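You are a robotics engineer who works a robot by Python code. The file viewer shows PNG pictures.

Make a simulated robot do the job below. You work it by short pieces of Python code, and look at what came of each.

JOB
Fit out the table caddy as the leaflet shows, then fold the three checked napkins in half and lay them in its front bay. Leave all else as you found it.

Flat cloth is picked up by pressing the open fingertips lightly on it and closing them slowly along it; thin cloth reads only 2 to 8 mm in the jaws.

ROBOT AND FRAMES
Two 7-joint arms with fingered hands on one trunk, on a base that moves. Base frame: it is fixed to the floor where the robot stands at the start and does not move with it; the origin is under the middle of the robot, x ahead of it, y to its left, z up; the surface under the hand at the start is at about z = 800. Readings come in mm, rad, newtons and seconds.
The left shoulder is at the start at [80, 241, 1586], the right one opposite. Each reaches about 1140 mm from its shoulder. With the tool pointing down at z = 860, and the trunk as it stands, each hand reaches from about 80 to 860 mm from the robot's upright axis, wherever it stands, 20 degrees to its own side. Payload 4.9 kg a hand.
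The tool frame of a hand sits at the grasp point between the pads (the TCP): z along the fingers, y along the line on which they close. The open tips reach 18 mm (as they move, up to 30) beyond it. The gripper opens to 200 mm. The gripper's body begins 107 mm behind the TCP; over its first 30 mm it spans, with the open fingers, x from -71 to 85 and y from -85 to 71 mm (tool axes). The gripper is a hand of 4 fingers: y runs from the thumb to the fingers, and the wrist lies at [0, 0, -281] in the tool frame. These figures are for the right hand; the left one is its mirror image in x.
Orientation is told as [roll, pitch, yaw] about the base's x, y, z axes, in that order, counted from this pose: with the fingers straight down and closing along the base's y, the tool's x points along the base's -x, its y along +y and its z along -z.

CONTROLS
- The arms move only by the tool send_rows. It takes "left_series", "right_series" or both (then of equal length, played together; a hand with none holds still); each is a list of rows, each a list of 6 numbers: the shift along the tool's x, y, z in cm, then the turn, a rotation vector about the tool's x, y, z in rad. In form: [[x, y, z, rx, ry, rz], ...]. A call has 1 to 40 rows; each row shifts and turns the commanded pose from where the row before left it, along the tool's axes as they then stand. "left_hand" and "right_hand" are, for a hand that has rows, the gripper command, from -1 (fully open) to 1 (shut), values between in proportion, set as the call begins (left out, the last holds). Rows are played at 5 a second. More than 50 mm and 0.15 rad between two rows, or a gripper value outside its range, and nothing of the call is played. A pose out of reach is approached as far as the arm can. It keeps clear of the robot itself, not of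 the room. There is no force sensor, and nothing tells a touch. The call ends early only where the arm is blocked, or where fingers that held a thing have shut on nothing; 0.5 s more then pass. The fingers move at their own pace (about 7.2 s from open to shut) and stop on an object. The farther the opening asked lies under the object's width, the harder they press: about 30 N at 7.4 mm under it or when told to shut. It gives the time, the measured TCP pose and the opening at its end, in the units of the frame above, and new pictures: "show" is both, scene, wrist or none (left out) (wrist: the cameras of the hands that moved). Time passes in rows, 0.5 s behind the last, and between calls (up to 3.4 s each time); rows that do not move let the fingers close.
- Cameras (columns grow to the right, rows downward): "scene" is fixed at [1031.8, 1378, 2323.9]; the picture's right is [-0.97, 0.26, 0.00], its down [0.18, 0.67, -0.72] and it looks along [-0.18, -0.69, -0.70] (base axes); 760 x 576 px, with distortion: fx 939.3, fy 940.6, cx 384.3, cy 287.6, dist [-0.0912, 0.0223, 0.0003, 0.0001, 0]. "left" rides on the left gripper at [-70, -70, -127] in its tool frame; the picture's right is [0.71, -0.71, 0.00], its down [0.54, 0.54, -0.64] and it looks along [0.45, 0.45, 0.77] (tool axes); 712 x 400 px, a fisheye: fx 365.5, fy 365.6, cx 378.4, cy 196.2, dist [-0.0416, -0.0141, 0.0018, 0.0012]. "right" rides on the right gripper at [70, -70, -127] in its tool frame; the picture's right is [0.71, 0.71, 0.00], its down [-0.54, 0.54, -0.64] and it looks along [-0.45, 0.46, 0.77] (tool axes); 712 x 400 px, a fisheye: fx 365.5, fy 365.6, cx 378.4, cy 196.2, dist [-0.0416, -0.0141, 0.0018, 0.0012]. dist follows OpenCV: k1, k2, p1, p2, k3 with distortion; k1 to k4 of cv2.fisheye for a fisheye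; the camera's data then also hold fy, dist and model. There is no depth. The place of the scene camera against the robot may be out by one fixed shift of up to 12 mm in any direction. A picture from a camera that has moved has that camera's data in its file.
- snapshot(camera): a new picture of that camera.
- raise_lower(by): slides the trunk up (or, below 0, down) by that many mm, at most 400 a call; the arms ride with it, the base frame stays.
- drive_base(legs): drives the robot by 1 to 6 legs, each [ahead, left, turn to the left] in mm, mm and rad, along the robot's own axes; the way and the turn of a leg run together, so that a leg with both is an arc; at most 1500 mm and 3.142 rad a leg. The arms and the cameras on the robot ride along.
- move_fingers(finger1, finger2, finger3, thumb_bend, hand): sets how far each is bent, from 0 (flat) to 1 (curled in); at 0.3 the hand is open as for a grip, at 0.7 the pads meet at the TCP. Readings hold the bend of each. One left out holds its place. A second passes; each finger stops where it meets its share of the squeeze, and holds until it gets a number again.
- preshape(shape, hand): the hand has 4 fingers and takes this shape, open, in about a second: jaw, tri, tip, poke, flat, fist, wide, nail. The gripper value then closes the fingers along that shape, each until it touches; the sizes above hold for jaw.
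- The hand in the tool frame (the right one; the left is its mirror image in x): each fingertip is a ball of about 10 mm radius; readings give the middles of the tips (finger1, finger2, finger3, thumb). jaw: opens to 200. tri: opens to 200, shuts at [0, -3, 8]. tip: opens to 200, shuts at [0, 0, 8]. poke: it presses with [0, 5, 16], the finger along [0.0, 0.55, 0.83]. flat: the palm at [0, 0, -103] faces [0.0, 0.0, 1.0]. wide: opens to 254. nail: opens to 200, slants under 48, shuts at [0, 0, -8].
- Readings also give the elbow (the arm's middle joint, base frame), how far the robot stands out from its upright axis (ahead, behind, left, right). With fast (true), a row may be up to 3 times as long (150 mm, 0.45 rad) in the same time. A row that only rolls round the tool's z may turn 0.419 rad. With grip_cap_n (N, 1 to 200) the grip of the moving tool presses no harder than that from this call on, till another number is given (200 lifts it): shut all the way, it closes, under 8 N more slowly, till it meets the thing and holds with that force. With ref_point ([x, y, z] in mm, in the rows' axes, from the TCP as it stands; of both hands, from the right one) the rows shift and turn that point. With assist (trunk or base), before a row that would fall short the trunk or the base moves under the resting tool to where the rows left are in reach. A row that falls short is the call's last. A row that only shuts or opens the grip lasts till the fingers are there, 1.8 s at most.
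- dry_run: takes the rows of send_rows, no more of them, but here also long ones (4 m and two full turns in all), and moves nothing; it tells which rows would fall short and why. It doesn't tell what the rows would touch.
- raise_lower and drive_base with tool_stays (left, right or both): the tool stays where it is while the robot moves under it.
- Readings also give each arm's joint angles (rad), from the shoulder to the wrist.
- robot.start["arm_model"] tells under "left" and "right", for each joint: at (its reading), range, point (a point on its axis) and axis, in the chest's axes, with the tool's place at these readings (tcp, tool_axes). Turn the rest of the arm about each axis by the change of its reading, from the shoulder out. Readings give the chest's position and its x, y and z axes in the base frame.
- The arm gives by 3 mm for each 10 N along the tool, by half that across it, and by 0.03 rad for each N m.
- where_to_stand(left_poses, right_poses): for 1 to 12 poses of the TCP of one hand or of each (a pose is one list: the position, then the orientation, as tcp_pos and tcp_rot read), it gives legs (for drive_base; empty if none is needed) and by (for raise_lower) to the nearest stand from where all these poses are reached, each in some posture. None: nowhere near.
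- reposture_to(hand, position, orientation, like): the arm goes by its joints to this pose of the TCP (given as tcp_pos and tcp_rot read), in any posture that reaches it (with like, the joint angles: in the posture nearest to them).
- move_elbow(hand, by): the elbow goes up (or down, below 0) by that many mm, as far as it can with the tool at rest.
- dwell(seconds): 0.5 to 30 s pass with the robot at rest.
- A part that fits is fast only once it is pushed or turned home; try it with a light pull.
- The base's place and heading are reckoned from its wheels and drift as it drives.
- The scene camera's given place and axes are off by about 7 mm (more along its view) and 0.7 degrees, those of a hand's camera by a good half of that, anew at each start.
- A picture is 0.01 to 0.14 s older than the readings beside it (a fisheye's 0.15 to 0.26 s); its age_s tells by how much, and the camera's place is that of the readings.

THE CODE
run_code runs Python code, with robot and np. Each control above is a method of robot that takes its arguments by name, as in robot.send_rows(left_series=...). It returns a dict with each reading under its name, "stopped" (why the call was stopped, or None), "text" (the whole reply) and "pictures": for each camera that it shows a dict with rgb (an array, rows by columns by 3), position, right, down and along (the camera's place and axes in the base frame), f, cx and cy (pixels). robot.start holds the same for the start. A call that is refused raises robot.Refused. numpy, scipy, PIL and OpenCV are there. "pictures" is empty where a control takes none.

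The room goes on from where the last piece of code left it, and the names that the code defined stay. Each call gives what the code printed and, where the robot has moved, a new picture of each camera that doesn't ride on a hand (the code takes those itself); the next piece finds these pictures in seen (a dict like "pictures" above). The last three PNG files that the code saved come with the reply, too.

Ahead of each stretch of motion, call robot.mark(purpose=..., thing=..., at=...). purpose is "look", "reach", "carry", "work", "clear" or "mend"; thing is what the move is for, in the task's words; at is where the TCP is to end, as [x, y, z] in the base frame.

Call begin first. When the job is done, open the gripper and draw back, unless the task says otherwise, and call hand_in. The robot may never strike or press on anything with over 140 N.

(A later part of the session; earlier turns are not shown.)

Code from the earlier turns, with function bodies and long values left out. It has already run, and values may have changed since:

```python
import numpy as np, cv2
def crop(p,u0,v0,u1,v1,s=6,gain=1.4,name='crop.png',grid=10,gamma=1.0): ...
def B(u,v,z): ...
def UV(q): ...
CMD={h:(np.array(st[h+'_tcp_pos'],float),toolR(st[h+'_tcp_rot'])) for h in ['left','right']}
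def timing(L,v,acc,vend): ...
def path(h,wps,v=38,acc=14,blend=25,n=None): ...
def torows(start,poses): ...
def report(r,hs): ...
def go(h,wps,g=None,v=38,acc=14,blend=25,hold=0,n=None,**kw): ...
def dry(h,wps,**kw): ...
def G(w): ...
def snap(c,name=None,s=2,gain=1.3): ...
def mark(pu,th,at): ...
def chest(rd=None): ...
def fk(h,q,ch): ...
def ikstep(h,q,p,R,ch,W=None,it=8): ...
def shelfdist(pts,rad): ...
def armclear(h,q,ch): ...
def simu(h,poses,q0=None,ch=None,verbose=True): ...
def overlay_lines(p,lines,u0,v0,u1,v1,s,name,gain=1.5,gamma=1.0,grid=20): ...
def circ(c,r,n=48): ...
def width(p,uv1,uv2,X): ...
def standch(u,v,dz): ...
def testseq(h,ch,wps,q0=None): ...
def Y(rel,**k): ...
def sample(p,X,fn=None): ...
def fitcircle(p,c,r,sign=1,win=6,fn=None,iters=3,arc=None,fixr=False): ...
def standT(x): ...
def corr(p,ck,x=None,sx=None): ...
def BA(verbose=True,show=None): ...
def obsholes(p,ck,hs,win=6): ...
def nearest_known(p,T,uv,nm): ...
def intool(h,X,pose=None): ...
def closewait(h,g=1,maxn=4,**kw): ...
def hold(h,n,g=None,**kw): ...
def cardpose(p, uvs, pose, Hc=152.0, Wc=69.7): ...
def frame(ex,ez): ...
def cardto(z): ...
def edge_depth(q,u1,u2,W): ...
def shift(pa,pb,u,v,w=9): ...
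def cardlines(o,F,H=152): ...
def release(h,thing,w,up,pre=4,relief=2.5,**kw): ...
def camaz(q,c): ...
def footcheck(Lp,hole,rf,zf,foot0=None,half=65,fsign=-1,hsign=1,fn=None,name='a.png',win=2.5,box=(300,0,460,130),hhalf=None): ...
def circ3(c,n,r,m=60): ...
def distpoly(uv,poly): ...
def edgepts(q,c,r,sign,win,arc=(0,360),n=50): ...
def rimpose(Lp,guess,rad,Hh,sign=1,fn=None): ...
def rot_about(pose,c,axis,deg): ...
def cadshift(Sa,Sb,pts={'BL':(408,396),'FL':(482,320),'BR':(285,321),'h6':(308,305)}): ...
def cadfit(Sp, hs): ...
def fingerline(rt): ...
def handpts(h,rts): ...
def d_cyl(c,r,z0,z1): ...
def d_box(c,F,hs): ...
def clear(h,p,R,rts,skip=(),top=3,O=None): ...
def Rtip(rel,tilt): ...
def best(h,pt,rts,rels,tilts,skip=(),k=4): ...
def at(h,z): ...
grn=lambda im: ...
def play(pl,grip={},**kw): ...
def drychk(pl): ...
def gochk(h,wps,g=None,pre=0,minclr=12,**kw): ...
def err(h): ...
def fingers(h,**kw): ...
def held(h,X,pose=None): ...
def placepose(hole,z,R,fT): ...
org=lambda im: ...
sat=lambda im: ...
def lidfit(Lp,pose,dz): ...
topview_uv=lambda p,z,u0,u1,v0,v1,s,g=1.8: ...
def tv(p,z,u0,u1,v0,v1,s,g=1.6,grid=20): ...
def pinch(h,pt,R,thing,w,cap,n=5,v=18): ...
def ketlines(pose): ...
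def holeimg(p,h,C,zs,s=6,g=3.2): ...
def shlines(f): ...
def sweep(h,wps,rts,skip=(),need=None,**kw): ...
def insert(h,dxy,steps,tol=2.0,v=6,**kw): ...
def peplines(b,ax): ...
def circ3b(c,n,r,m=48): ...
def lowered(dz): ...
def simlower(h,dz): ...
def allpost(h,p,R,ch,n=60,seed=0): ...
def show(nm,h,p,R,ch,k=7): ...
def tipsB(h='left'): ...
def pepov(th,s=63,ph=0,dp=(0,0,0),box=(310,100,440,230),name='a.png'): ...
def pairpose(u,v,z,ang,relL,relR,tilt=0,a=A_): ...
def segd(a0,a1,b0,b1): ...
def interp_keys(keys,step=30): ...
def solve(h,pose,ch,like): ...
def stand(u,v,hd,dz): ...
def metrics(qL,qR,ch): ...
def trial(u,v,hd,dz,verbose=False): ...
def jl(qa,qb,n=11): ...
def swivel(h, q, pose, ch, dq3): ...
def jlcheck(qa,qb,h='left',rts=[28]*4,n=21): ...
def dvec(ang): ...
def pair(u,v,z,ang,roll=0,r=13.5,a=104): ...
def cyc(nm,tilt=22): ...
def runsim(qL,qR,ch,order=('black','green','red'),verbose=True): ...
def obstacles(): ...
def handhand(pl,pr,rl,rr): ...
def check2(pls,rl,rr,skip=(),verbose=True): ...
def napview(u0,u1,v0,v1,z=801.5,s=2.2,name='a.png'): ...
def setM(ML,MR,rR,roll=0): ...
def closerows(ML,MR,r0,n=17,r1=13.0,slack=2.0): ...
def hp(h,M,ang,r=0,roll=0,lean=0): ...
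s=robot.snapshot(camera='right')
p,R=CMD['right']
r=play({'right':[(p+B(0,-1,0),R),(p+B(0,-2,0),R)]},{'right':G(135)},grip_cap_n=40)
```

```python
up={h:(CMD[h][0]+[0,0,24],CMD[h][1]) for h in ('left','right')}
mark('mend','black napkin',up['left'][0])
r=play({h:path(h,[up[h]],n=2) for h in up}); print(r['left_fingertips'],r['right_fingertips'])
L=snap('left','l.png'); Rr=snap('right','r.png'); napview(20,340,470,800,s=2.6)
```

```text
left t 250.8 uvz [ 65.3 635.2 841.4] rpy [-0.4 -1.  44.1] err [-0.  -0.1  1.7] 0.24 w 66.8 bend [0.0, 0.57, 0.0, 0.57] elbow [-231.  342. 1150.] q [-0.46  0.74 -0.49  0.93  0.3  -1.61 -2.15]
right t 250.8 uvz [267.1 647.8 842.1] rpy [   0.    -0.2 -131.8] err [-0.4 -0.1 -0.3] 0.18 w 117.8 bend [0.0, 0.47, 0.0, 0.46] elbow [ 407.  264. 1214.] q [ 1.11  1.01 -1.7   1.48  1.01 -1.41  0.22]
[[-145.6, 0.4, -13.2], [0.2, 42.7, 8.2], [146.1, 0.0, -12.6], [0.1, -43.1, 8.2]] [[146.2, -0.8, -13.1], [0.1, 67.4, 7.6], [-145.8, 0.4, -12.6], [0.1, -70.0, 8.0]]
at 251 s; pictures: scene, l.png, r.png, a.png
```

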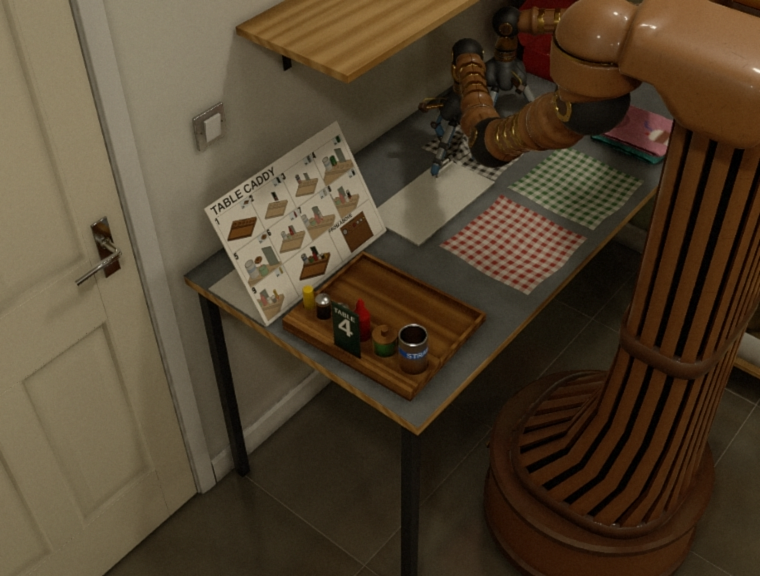

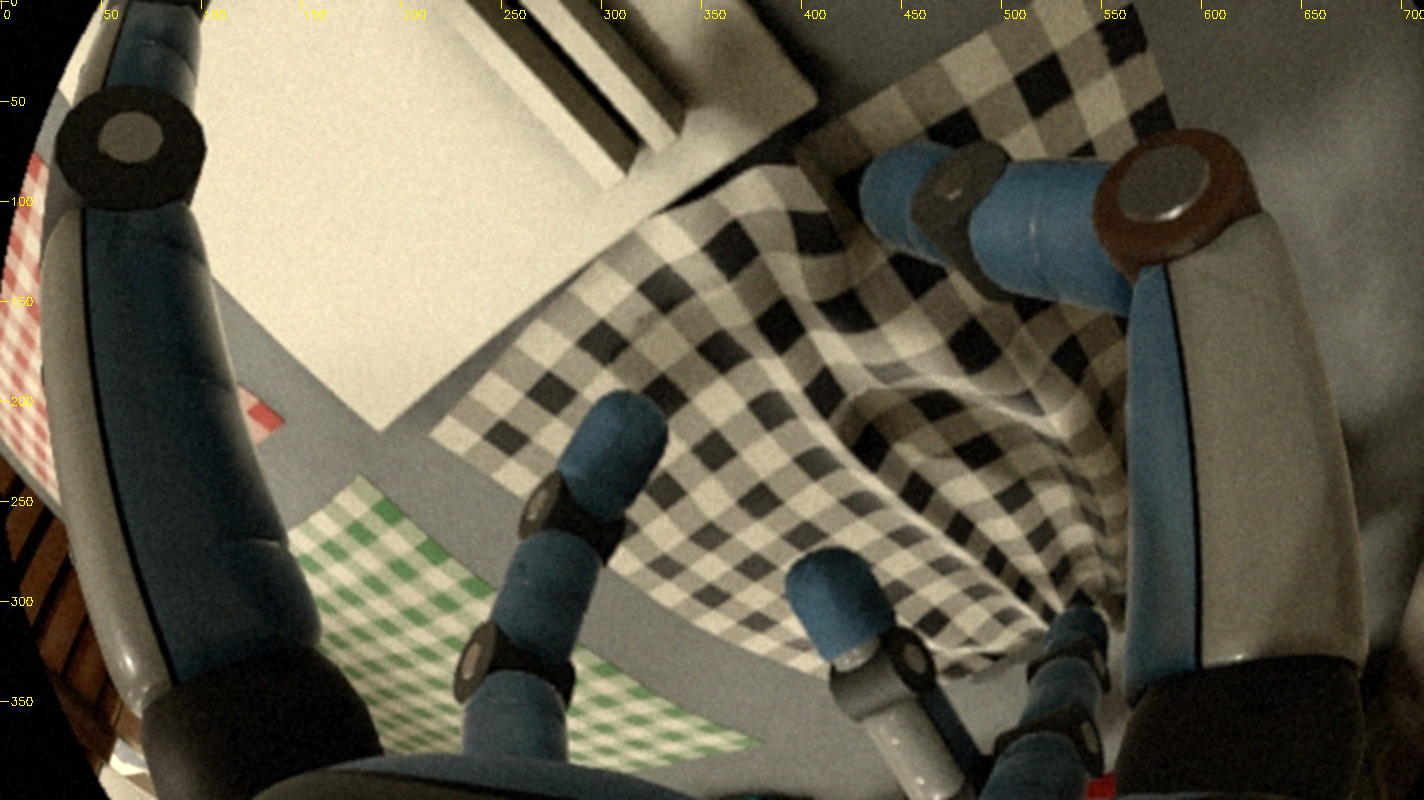

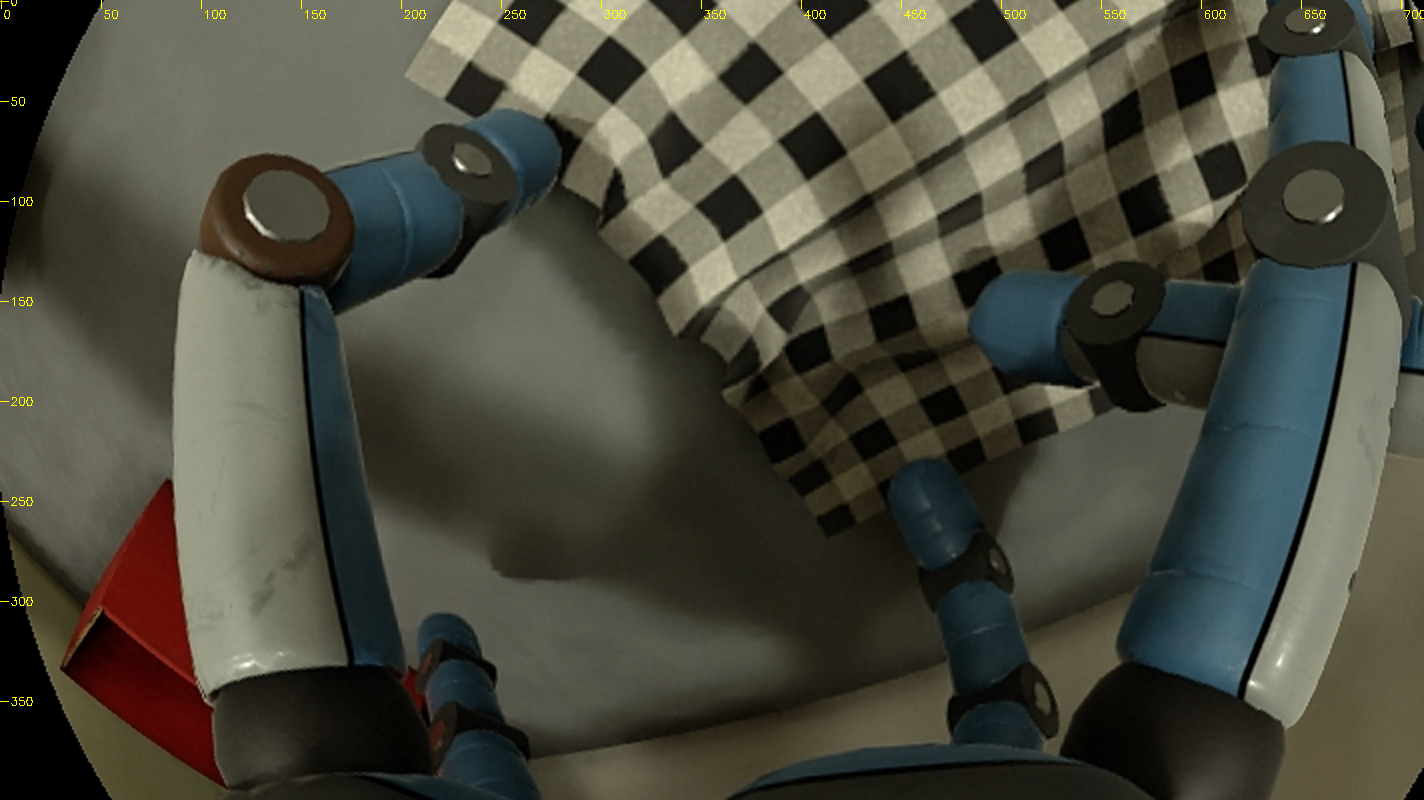

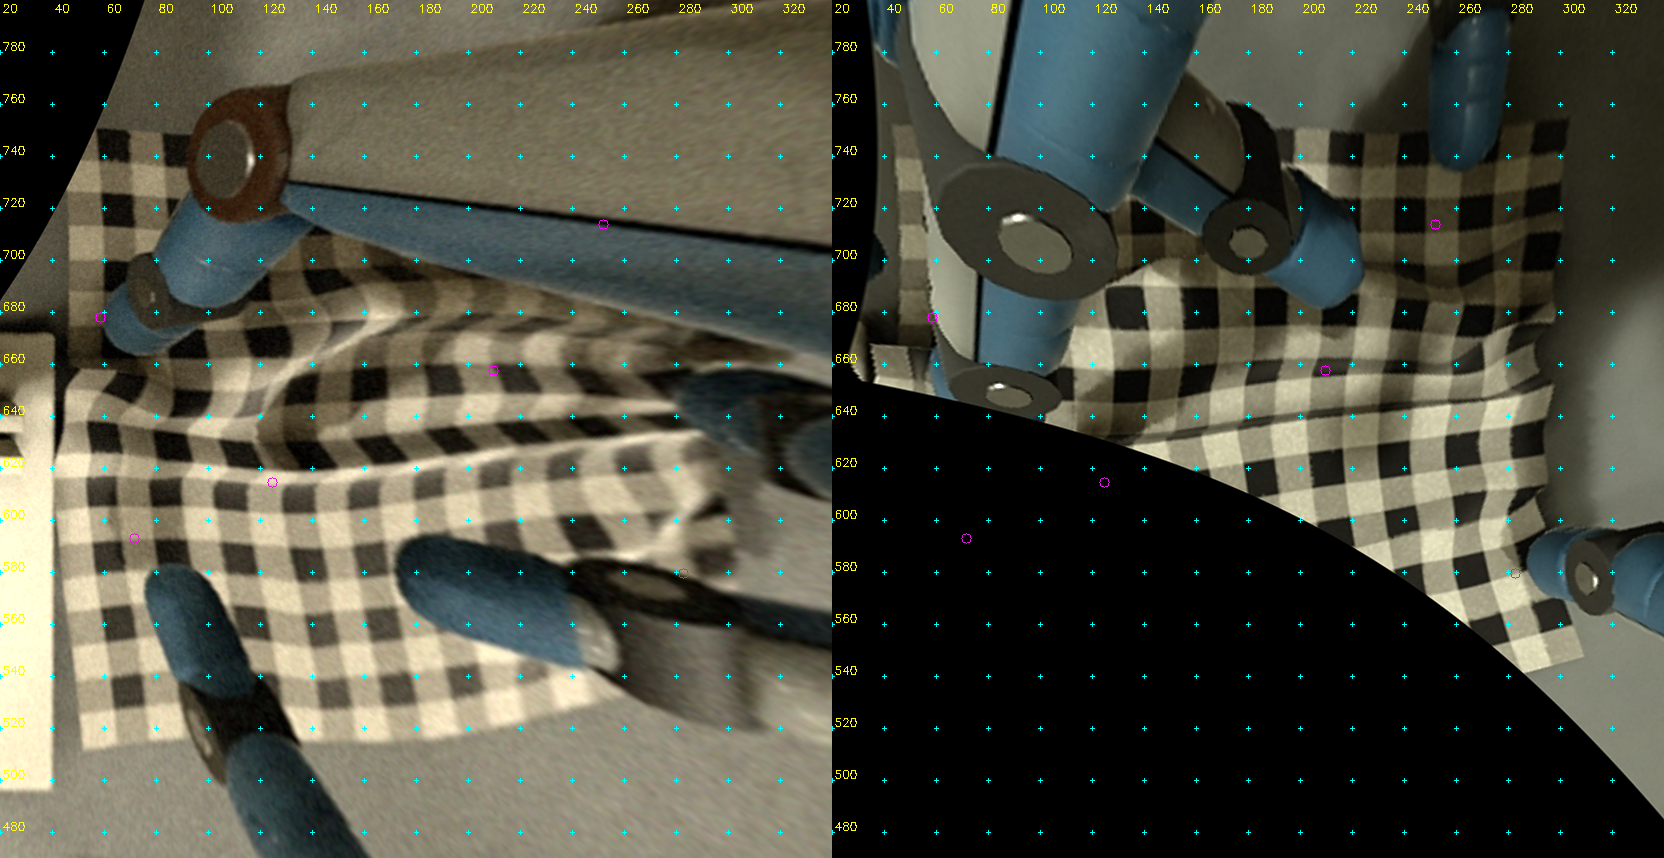

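```python
dn={'left':(CMD['left'][0]-[0,0,23.5],CMD['left'][1]),'right':(CMD['right'][0]+B(-5,0,-24.7),CMD['right'][1])}
mark('mend','black napkin',dn['left'][0])
r=play({h:path(h,[dn[h]],n=4) for h in dn}); print(r['left_fingertips'],r['right_fingertips'])
P2={}
for h,nh,dv in (('left',2,-1),('right',3,-3)):
    p,R=dn[h]; P2[h]=[(p+B(0,dv*i/nh,0),R) for i in range(1,nh+1)]+[(p+B(0,dv,z),R) for z in (10,20,24,24.5)][:6-nh]
r=play(P2,{'left':G(150),'right':-1}); print(r['left_fingertips'],r['right_fingertips'])
r=play({h:[(CMD[h][0]+[0,0,1],CMD[h][1])] for h in dn},{'left':G(26),'right':G(26)},grip_cap_n=28)
```

```text
left t 252.3 uvz [ 66.4 635.6 820. ] rpy [-0.4 -1.  44.1] err [1.  0.3 3.8] 0.24 w 67.0 bend [0.0, 0.57, 0.0, 0.57] elbow [-226.  342. 1154.] q [-0.47  0.75 -0.49  0.86  0.31 -1.55 -2.16]
right t 252.3 uvz [262.1 647.  818.7] rpy [   0.3   -0.1 -131.8] err [-0.3 -0.9  1. ] 0.32 w 135.0 bend [0.0, 0.43, 0.0, 0.43] elbow [ 400.  264. 1205.] q [ 1.1   0.99 -1.72  1.44  0.99 -1.37  0.22]
[[-145.6, 0.4, -13.2], [0.2, 42.7, 8.2], [146.1, 0.0, -12.6], [0.1, -43.1, 8.2]] [[146.2, -0.8, -13.1], [-1.9, 77.1, 7.8], [-145.6, -0.6, -13.3], [-0.5, -76.5, 7.1]]
left t 254.0 uvz [ 65.8 634.2 842.3] rpy [-0.4 -1.  44.1] err [ 0.4 -0.1  1.6] 0.24 w 151.8 bend [0.0, 0.4, 0.0, 0.4] elbow [-231.  341. 1150.] q [-0.46  0.74 -0.49  0.94  0.3  -1.61 -2.15]
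right t 254.0 uvz [262.5 644.7 841.9] rpy [  -0.    -0.2 -131.7] err [-0.  -0.2  0.2] 0.17 w 200.0 bend [0.0, 0.3, 0.0, 0.3] elbow [ 407.  262. 1213.] q [ 1.12  1.   -1.7   1.49  1.   -1.41  0.24]
[[-145.6, 0.4, -13.2], [0.2, 85.5, 7.8], [146.1, 0.0, -12.6], [-0.2, -84.6, 7.9]] [[146.2, -0.8, -13.1], [0.3, 110.4, 7.8], [-145.6, -0.6, -13.3], [-0.1, -109.3, 7.2]]
left t 254.6 uvz [ 65.3 634.2 843.2] rpy [-0.4 -1.  44.1] err [-0.  -0.1  1.5] 0.24 w 136.0 bend [0.0, 0.45, 0.0, 0.42] elbow [-232.  342. 1150.] q [-0.46  0.74 -0.49  0.94  0.3  -1.62 -2.15]
right t 254.6 uvz [261.8 644.5 842.7] rpy [   0.    -0.1 -131.7] err [-0.7 -0.5  0. ] 0.12 w 181.8 bend [0.0, 0.35, 0.0, 0.33] elbow [ 407.  262. 1213.] q [ 1.12  1.   -1.7   1.49  1.   -1.42  0.24]
at 255 s; pictures: scene
```

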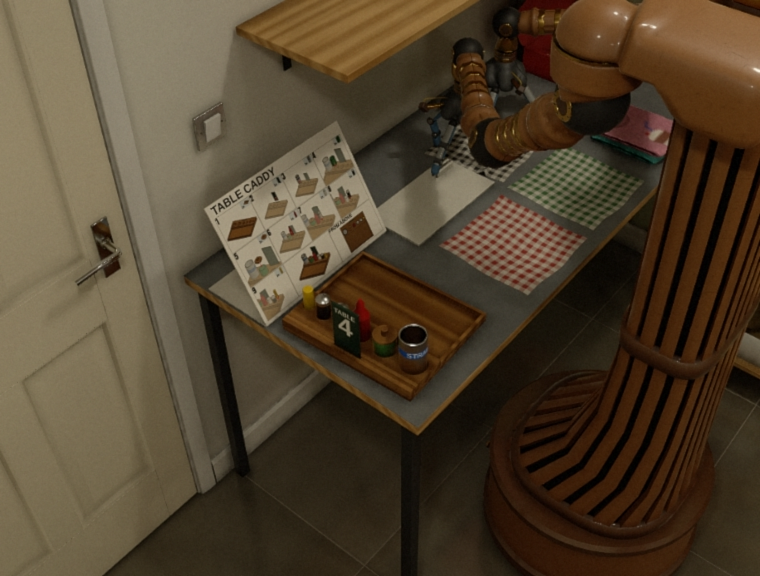

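```python
L=snap('left','l.png'); Rr=snap('right','r.png'); napview(20,340,470,800,s=2.6)
```

```text
at 257 s; pictures: l.png, r.png, a.png
```

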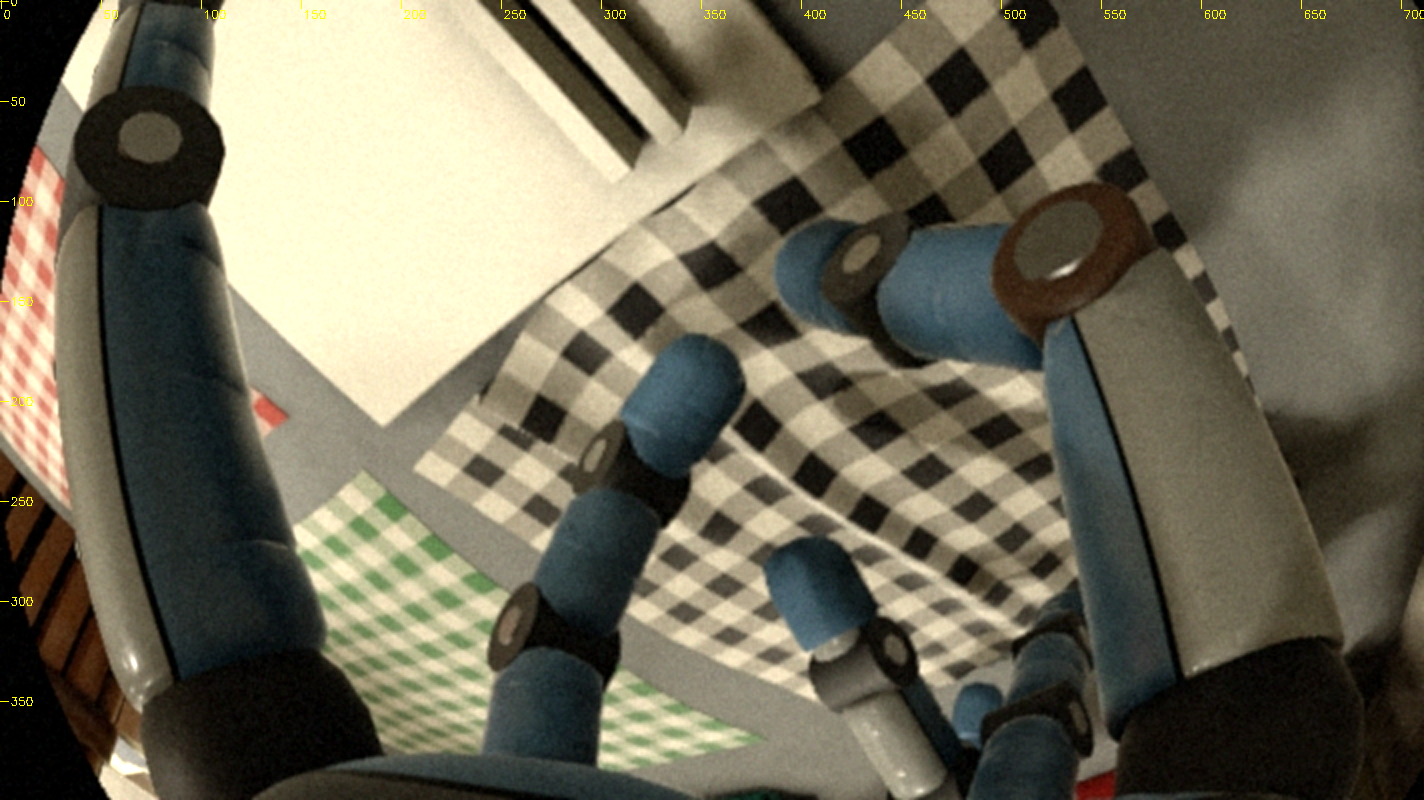

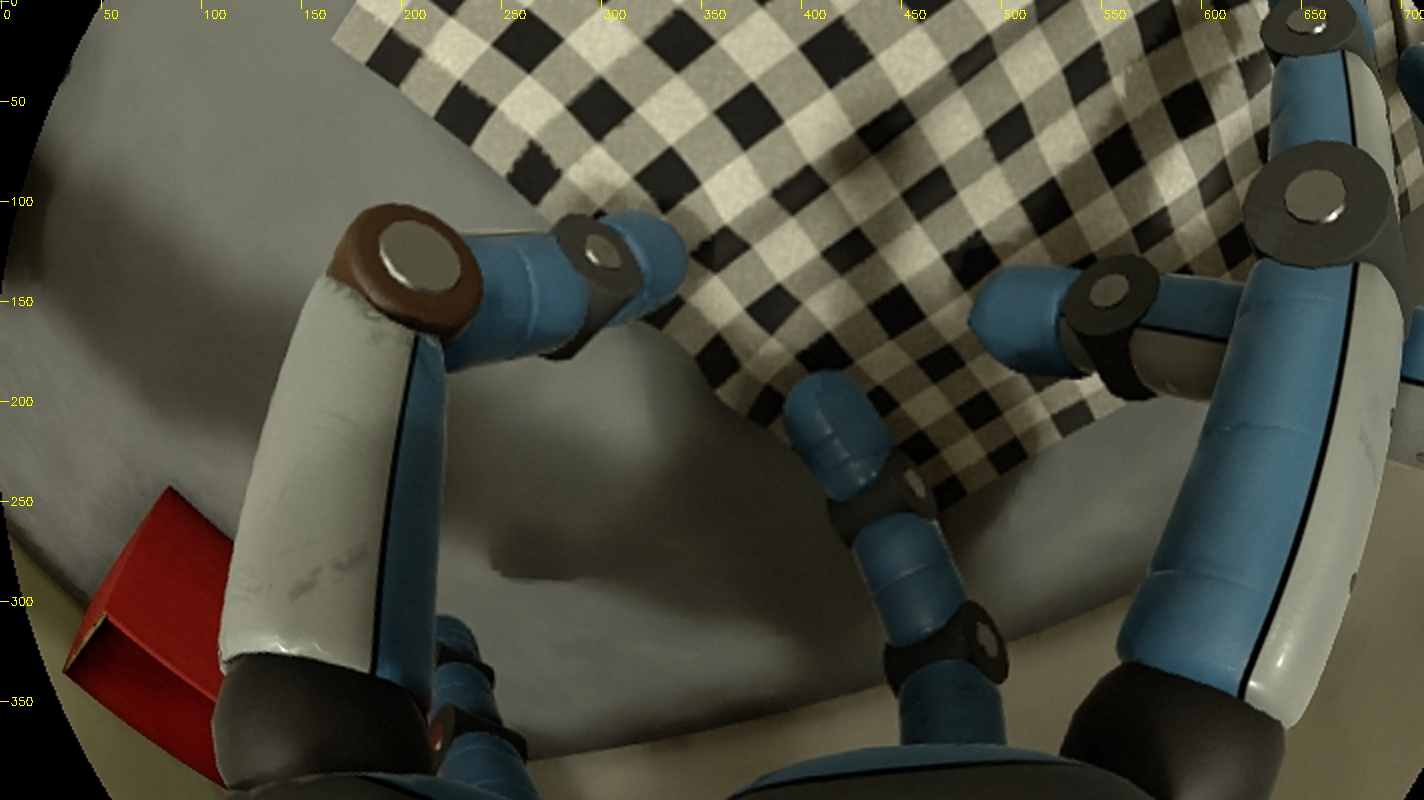

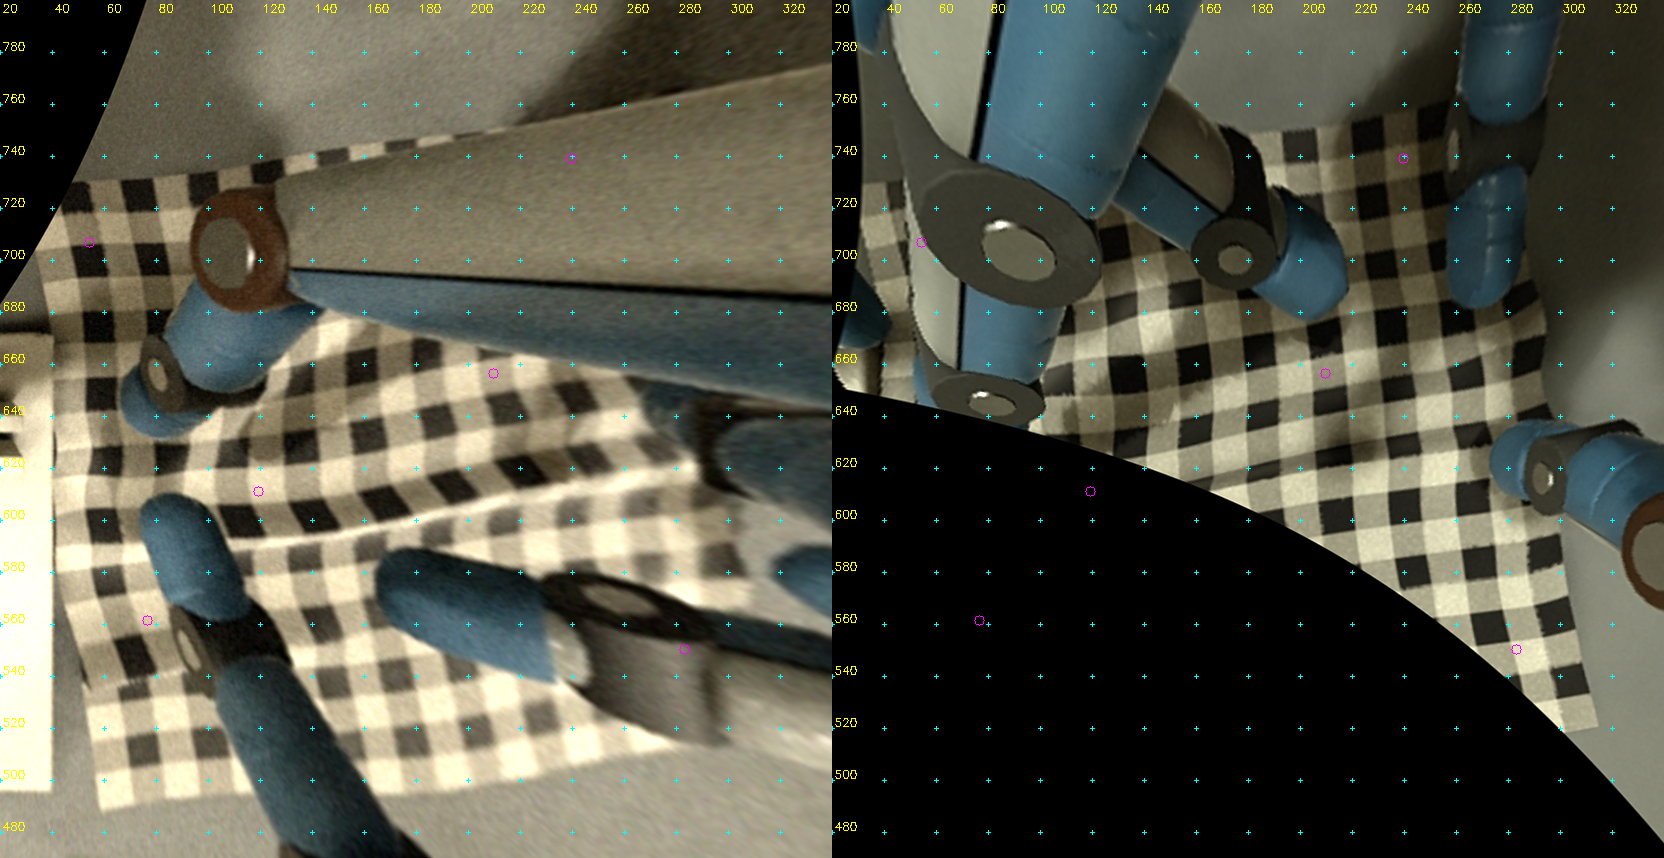

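```python
def setM(ML,MR,roll=0):
    d=UV(MR-ML); ang=np.degrees(np.arctan2(d[1],d[0])); return hp('left',ML,ang,0,roll,0.5),hp('right',MR,ang,0,roll,0)
EO={'left':B(0.5,-0.1,2.1),'right':B(-0.5,-0.7,-0.3)}
ML=B(68,604.5,810.2); MR=B(269,644.5,809.9)
pl,pr=setM(ML,MR); pl=(pl[0]-EO['left'],pl[1]); pr=(pr[0]-EO['right'],pr[1])
P2={h:path(h,[(p+[0,0,20],R),(p+[0,0,6],R),(p,R)],n=8,blend=6) for h,(p,R) in (('left',pl),('right',pr))}
check2(P2,[None,23,None,23],[None,23,None,23],skip=('table',))
mark('reach','black napkin',pl[0])
r=play(P2); print(r['left_fingertips'],r['right_fingertips'])
```

```text
rows 8 {'left': ((8.0, 'mat', 'th'), 7), 'right': ((87.1, 'mat', 'f1'), 0)} hands ((3.5, 'f3', 'f1'), 0) 
 shelf 119 102 ikerr 0.0 arms/trunk [ 83.  93. 288.] 
 end [-0.48  0.67 -0.45  0.97  0.27 -1.59 -1.93] [ 1.1   1.01 -1.74  1.42  1.03 -1.35 -0.  ]
left t 258.8 uvz [ 68.7 604.2 819.5] rpy [-0.2 -0.3 56.4] err [ 1.1 -0.4  3.4] 0.3 w 26.8 bend [0.0, 0.65, 0.0, 0.65] elbow [-237.  318. 1128.] q [-0.48  0.66 -0.46  1.    0.27 -1.61 -1.92]
right t 258.8 uvz [269.3 644.5 819. ] rpy [  -0.2   -0.1 -119.5] err [-0.2 -0.7  0.8] 0.22 w 25.6 bend [0.0, 0.65, 0.0, 0.65] elbow [ 406.  267. 1214.] q [ 1.1   1.01 -1.74  1.43  1.02 -1.35  0.01]
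[[-145.6, 0.4, -13.2], [0.8, 22.2, 7.4], [146.1, 0.0, -12.6], [-0.2, -22.8, 7.7]] [[146.2, -0.8, -13.1], [-0.1, 22.1, 7.5], [-140.3, 0.0, -8.8], [0.2, -22.0, 8.1]]
at 259 s; pictures: scene
```

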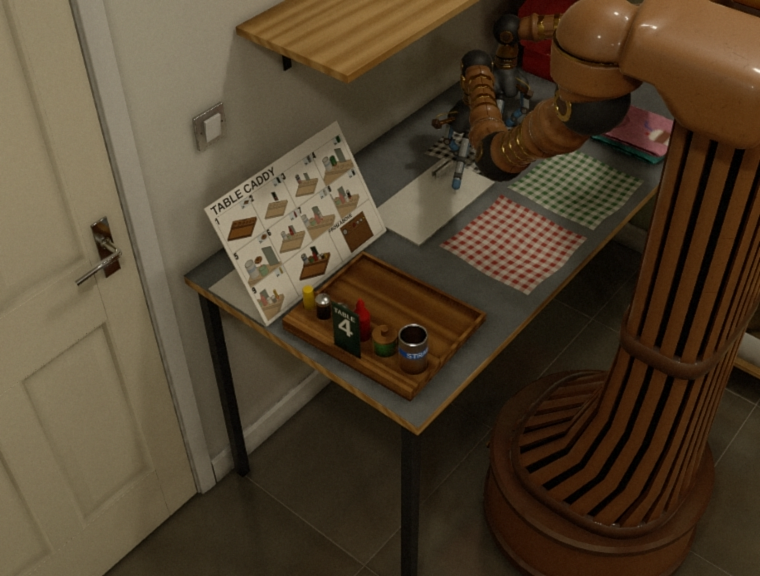

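```python
L=snap('left','l.png'); Rr=snap('right','r.png'); napview(20,340,470,800,s=2.6)
```

```text
at 259 s; pictures: l.png, r.png, a.png
```

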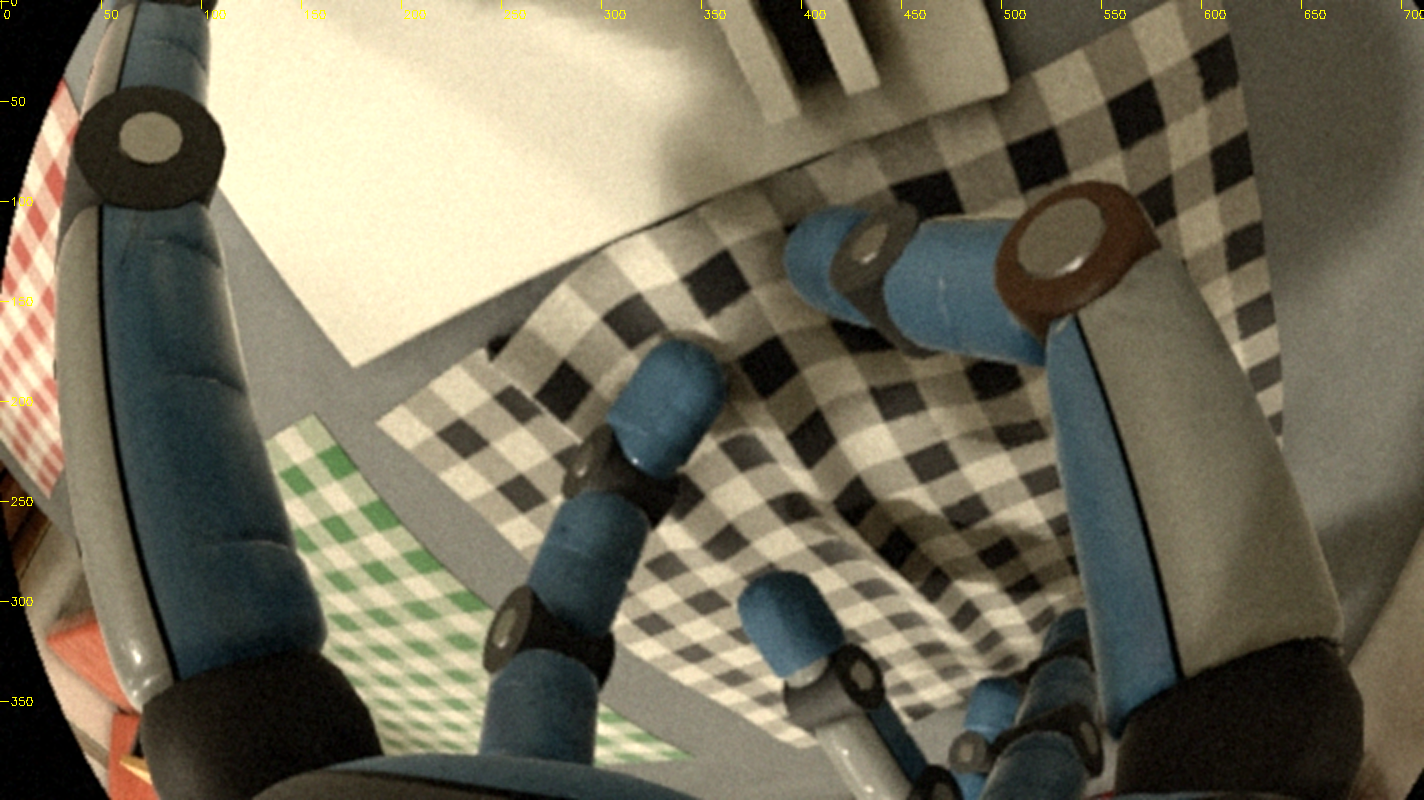

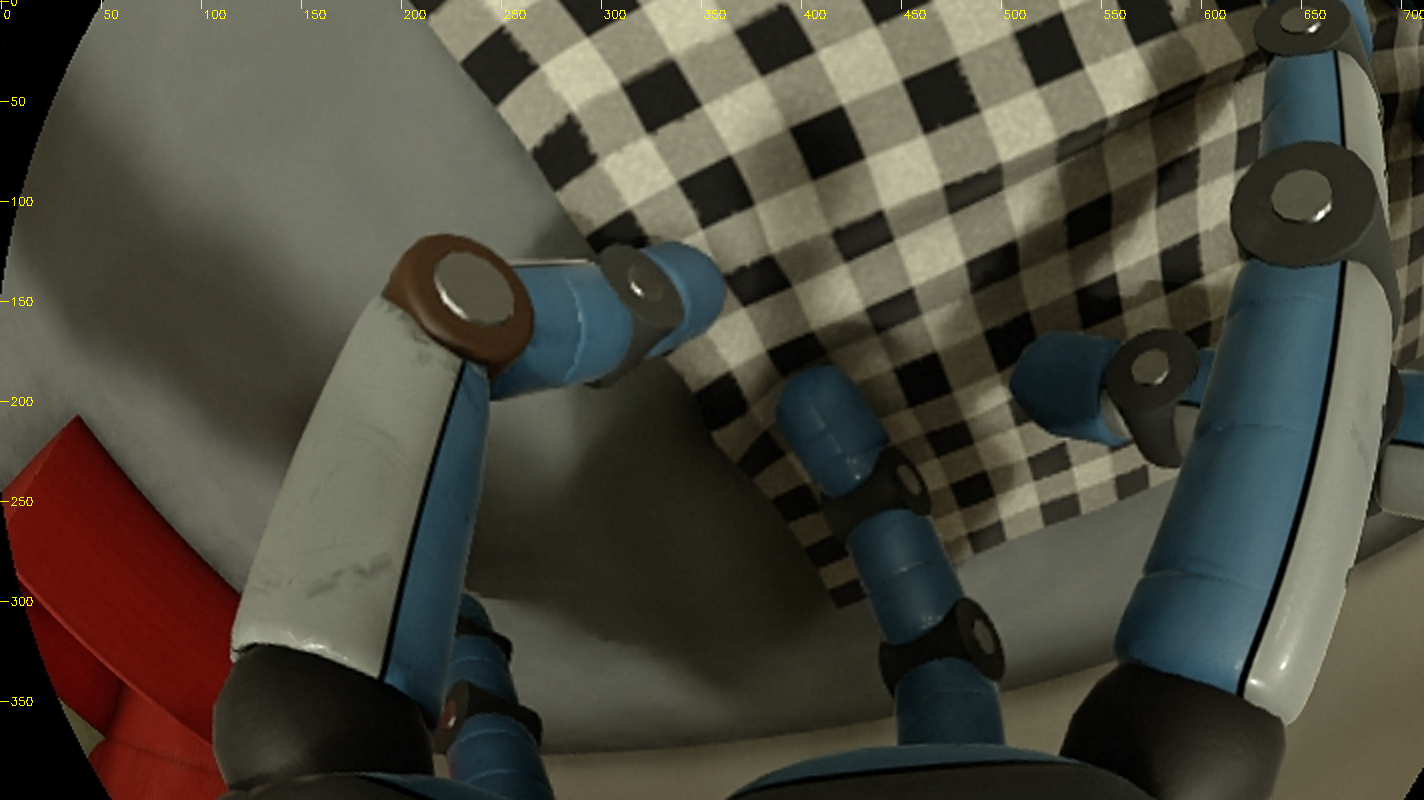

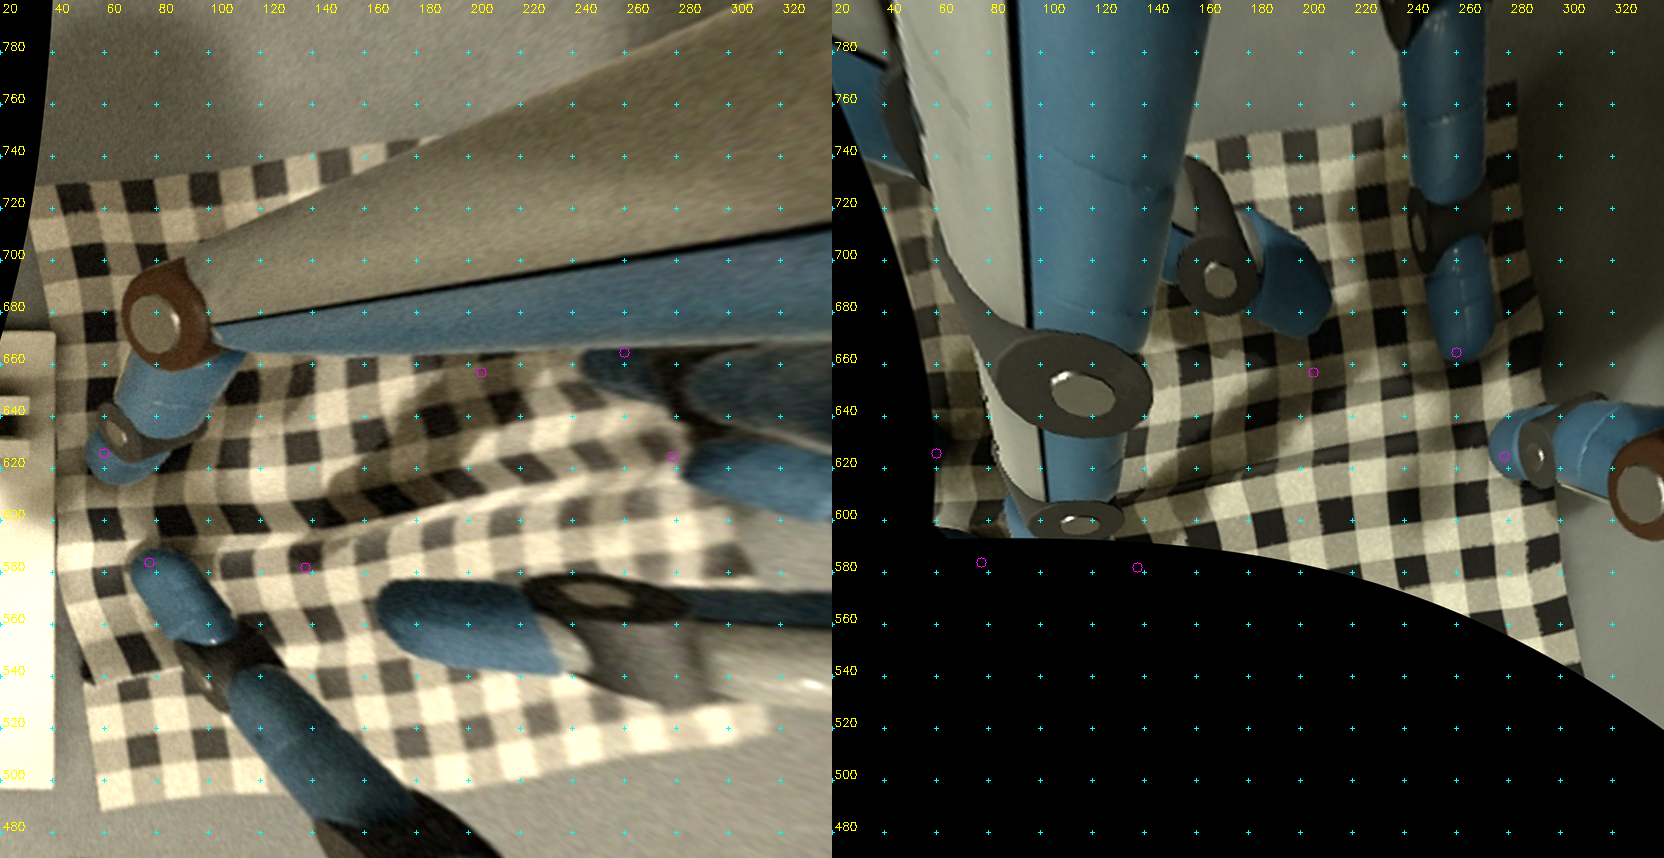

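```python
def closelift(thing,nclose=7,up=40,nup=5):
    P2={}
    for h in ('left','right'):
        p,R=CMD[h]; P2[h]=[(p-[0,0,0.05*i],R) for i in range(1,nclose+1)]+path(h,[(p+[0,0,up],R)],n=nup)
    mark('work',thing,P2['left'][-1][0])
    r=play(P2,{'left':1,'right':1},grip_cap_n=28); print(r['left_fingertips'],r['right_fingertips']); return r
r=closelift('black napkin')
```

```text
left t 263.1 uvz [ 67.2 604.1 858.2] rpy [-0.2 -0.3 56.5] err [-0.4 -0.5  2.1] 0.23 w 0.0 bend [0.3, 0.71, 0.29, 0.7] elbow [-242.  321. 1127.] q [-0.46  0.66 -0.46  1.1   0.27 -1.7  -1.91]
right t 263.1 uvz [269.6 644.5 858.4] rpy [  -0.1   -0.1 -119.5] err [ 0.1 -0.7  0.2] 0.17 w 0.0 bend [0.11, 0.7, 0.05, 0.7] elbow [ 420.  264. 1231.] q [ 1.13  1.06 -1.73  1.51  1.05 -1.4   0.04]
[[-109.0, -0.9, 8.1], [0.0, 7.4, 7.5], [110.8, -0.3, 8.4], [-0.8, -6.0, 8.4]] [[136.7, -0.2, -5.7], [-0.3, 8.0, 9.1], [-138.2, -0.1, -6.2], [0.1, -6.9, 8.2]]
at 263 s; pictures: scene
```

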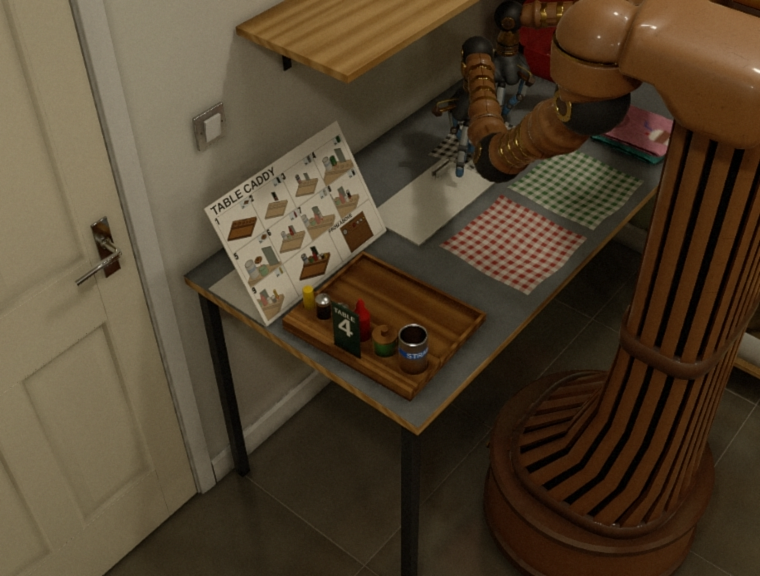

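```python
L=snap('left','l.png'); Rr=snap('right','r.png'); S=snap('scene'); crop(S,400,30,600,210,6,1.7,'a.png',20);
```

```text
at 263 s; pictures: l.png, r.png, a.png
```

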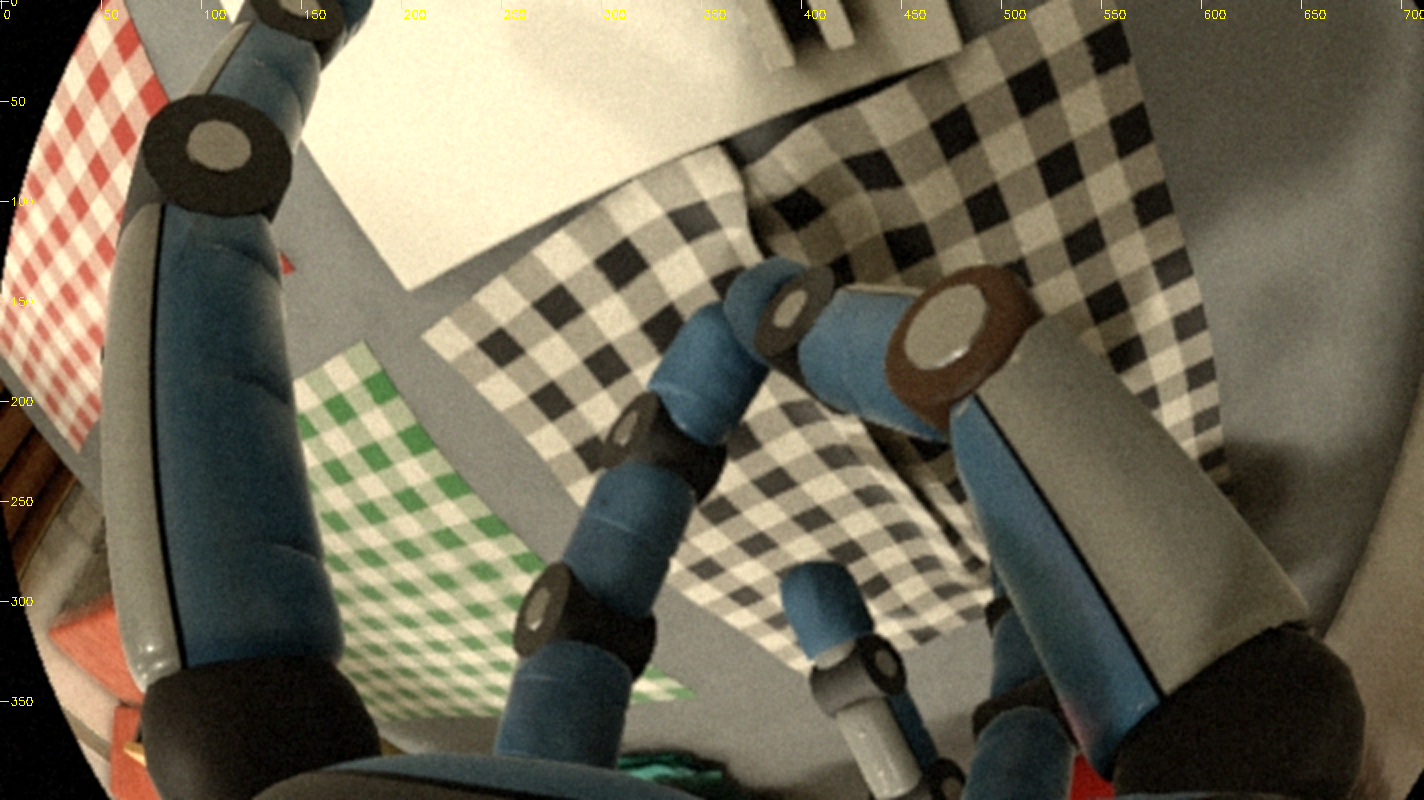

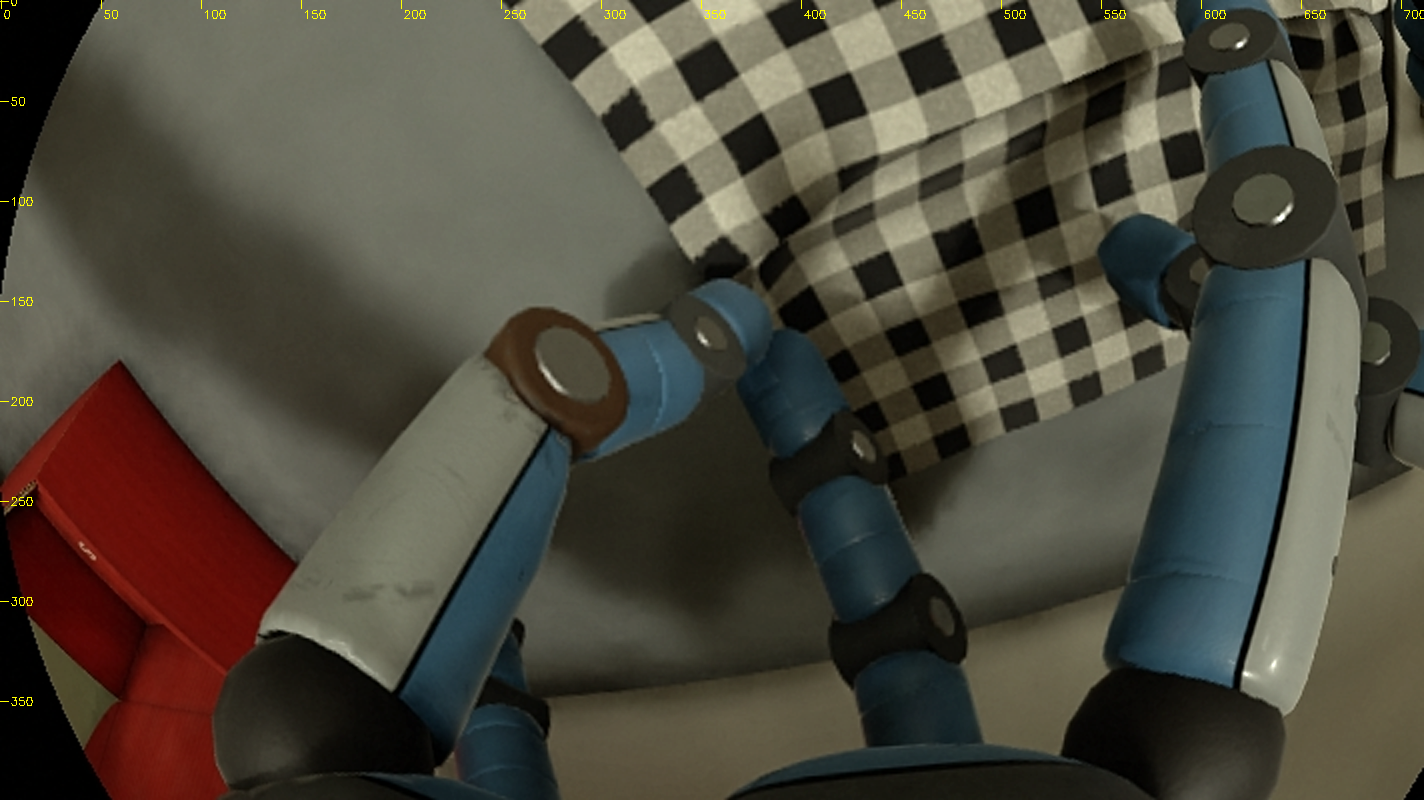

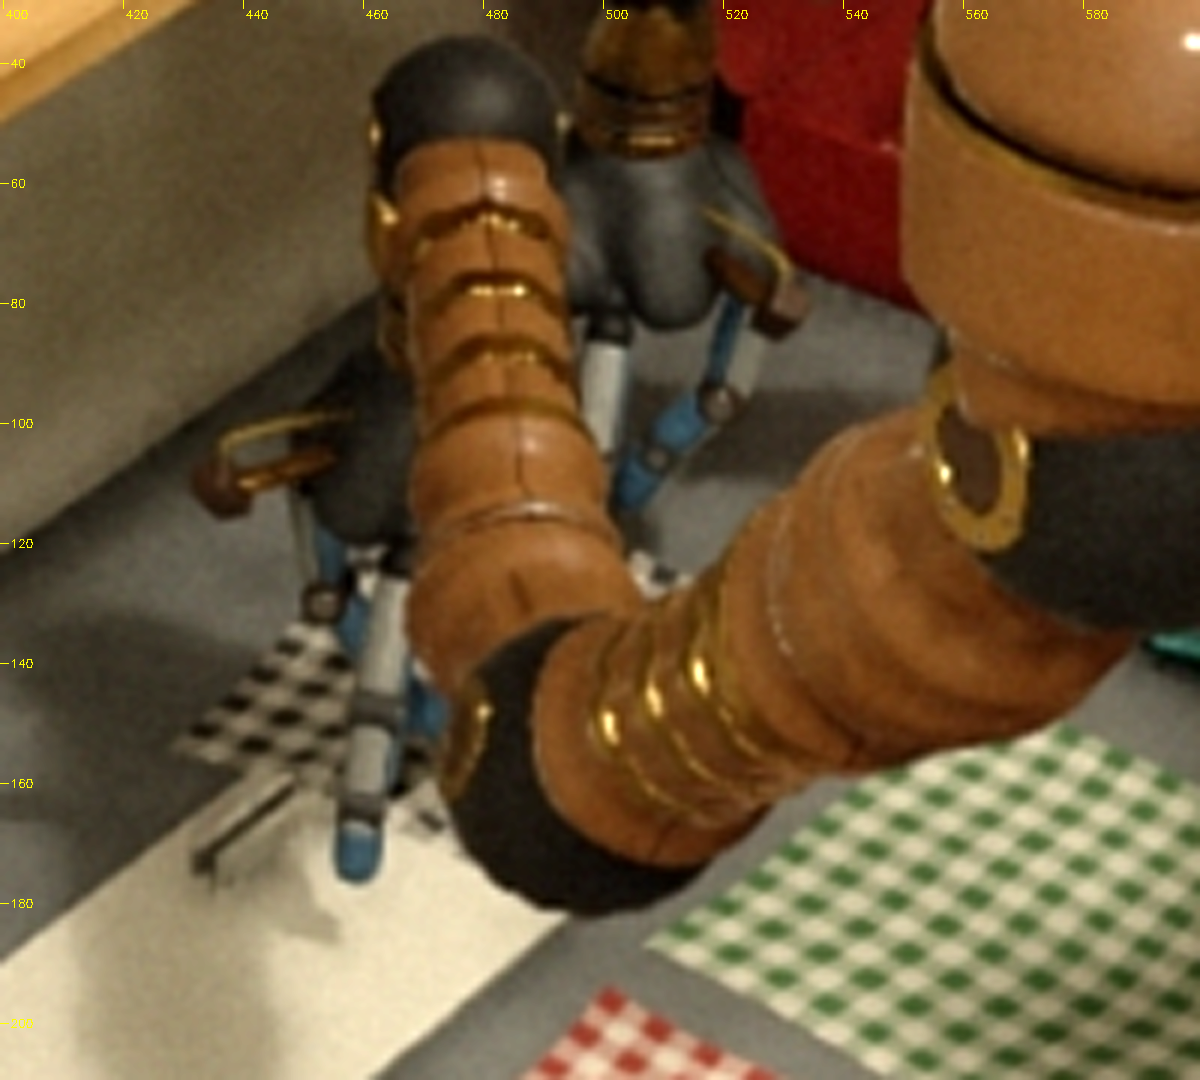

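```python
crop(L,200,0,520,230,5,1.5,'a.png',20,0.85); crop(Rr,240,0,560,250,5,1.7,'b.png',20,0.85); napview(20,340,470,800,s=2.6,name='c.png')
```

```text
at 263 s; pictures: a.png, b.png, c.png
```

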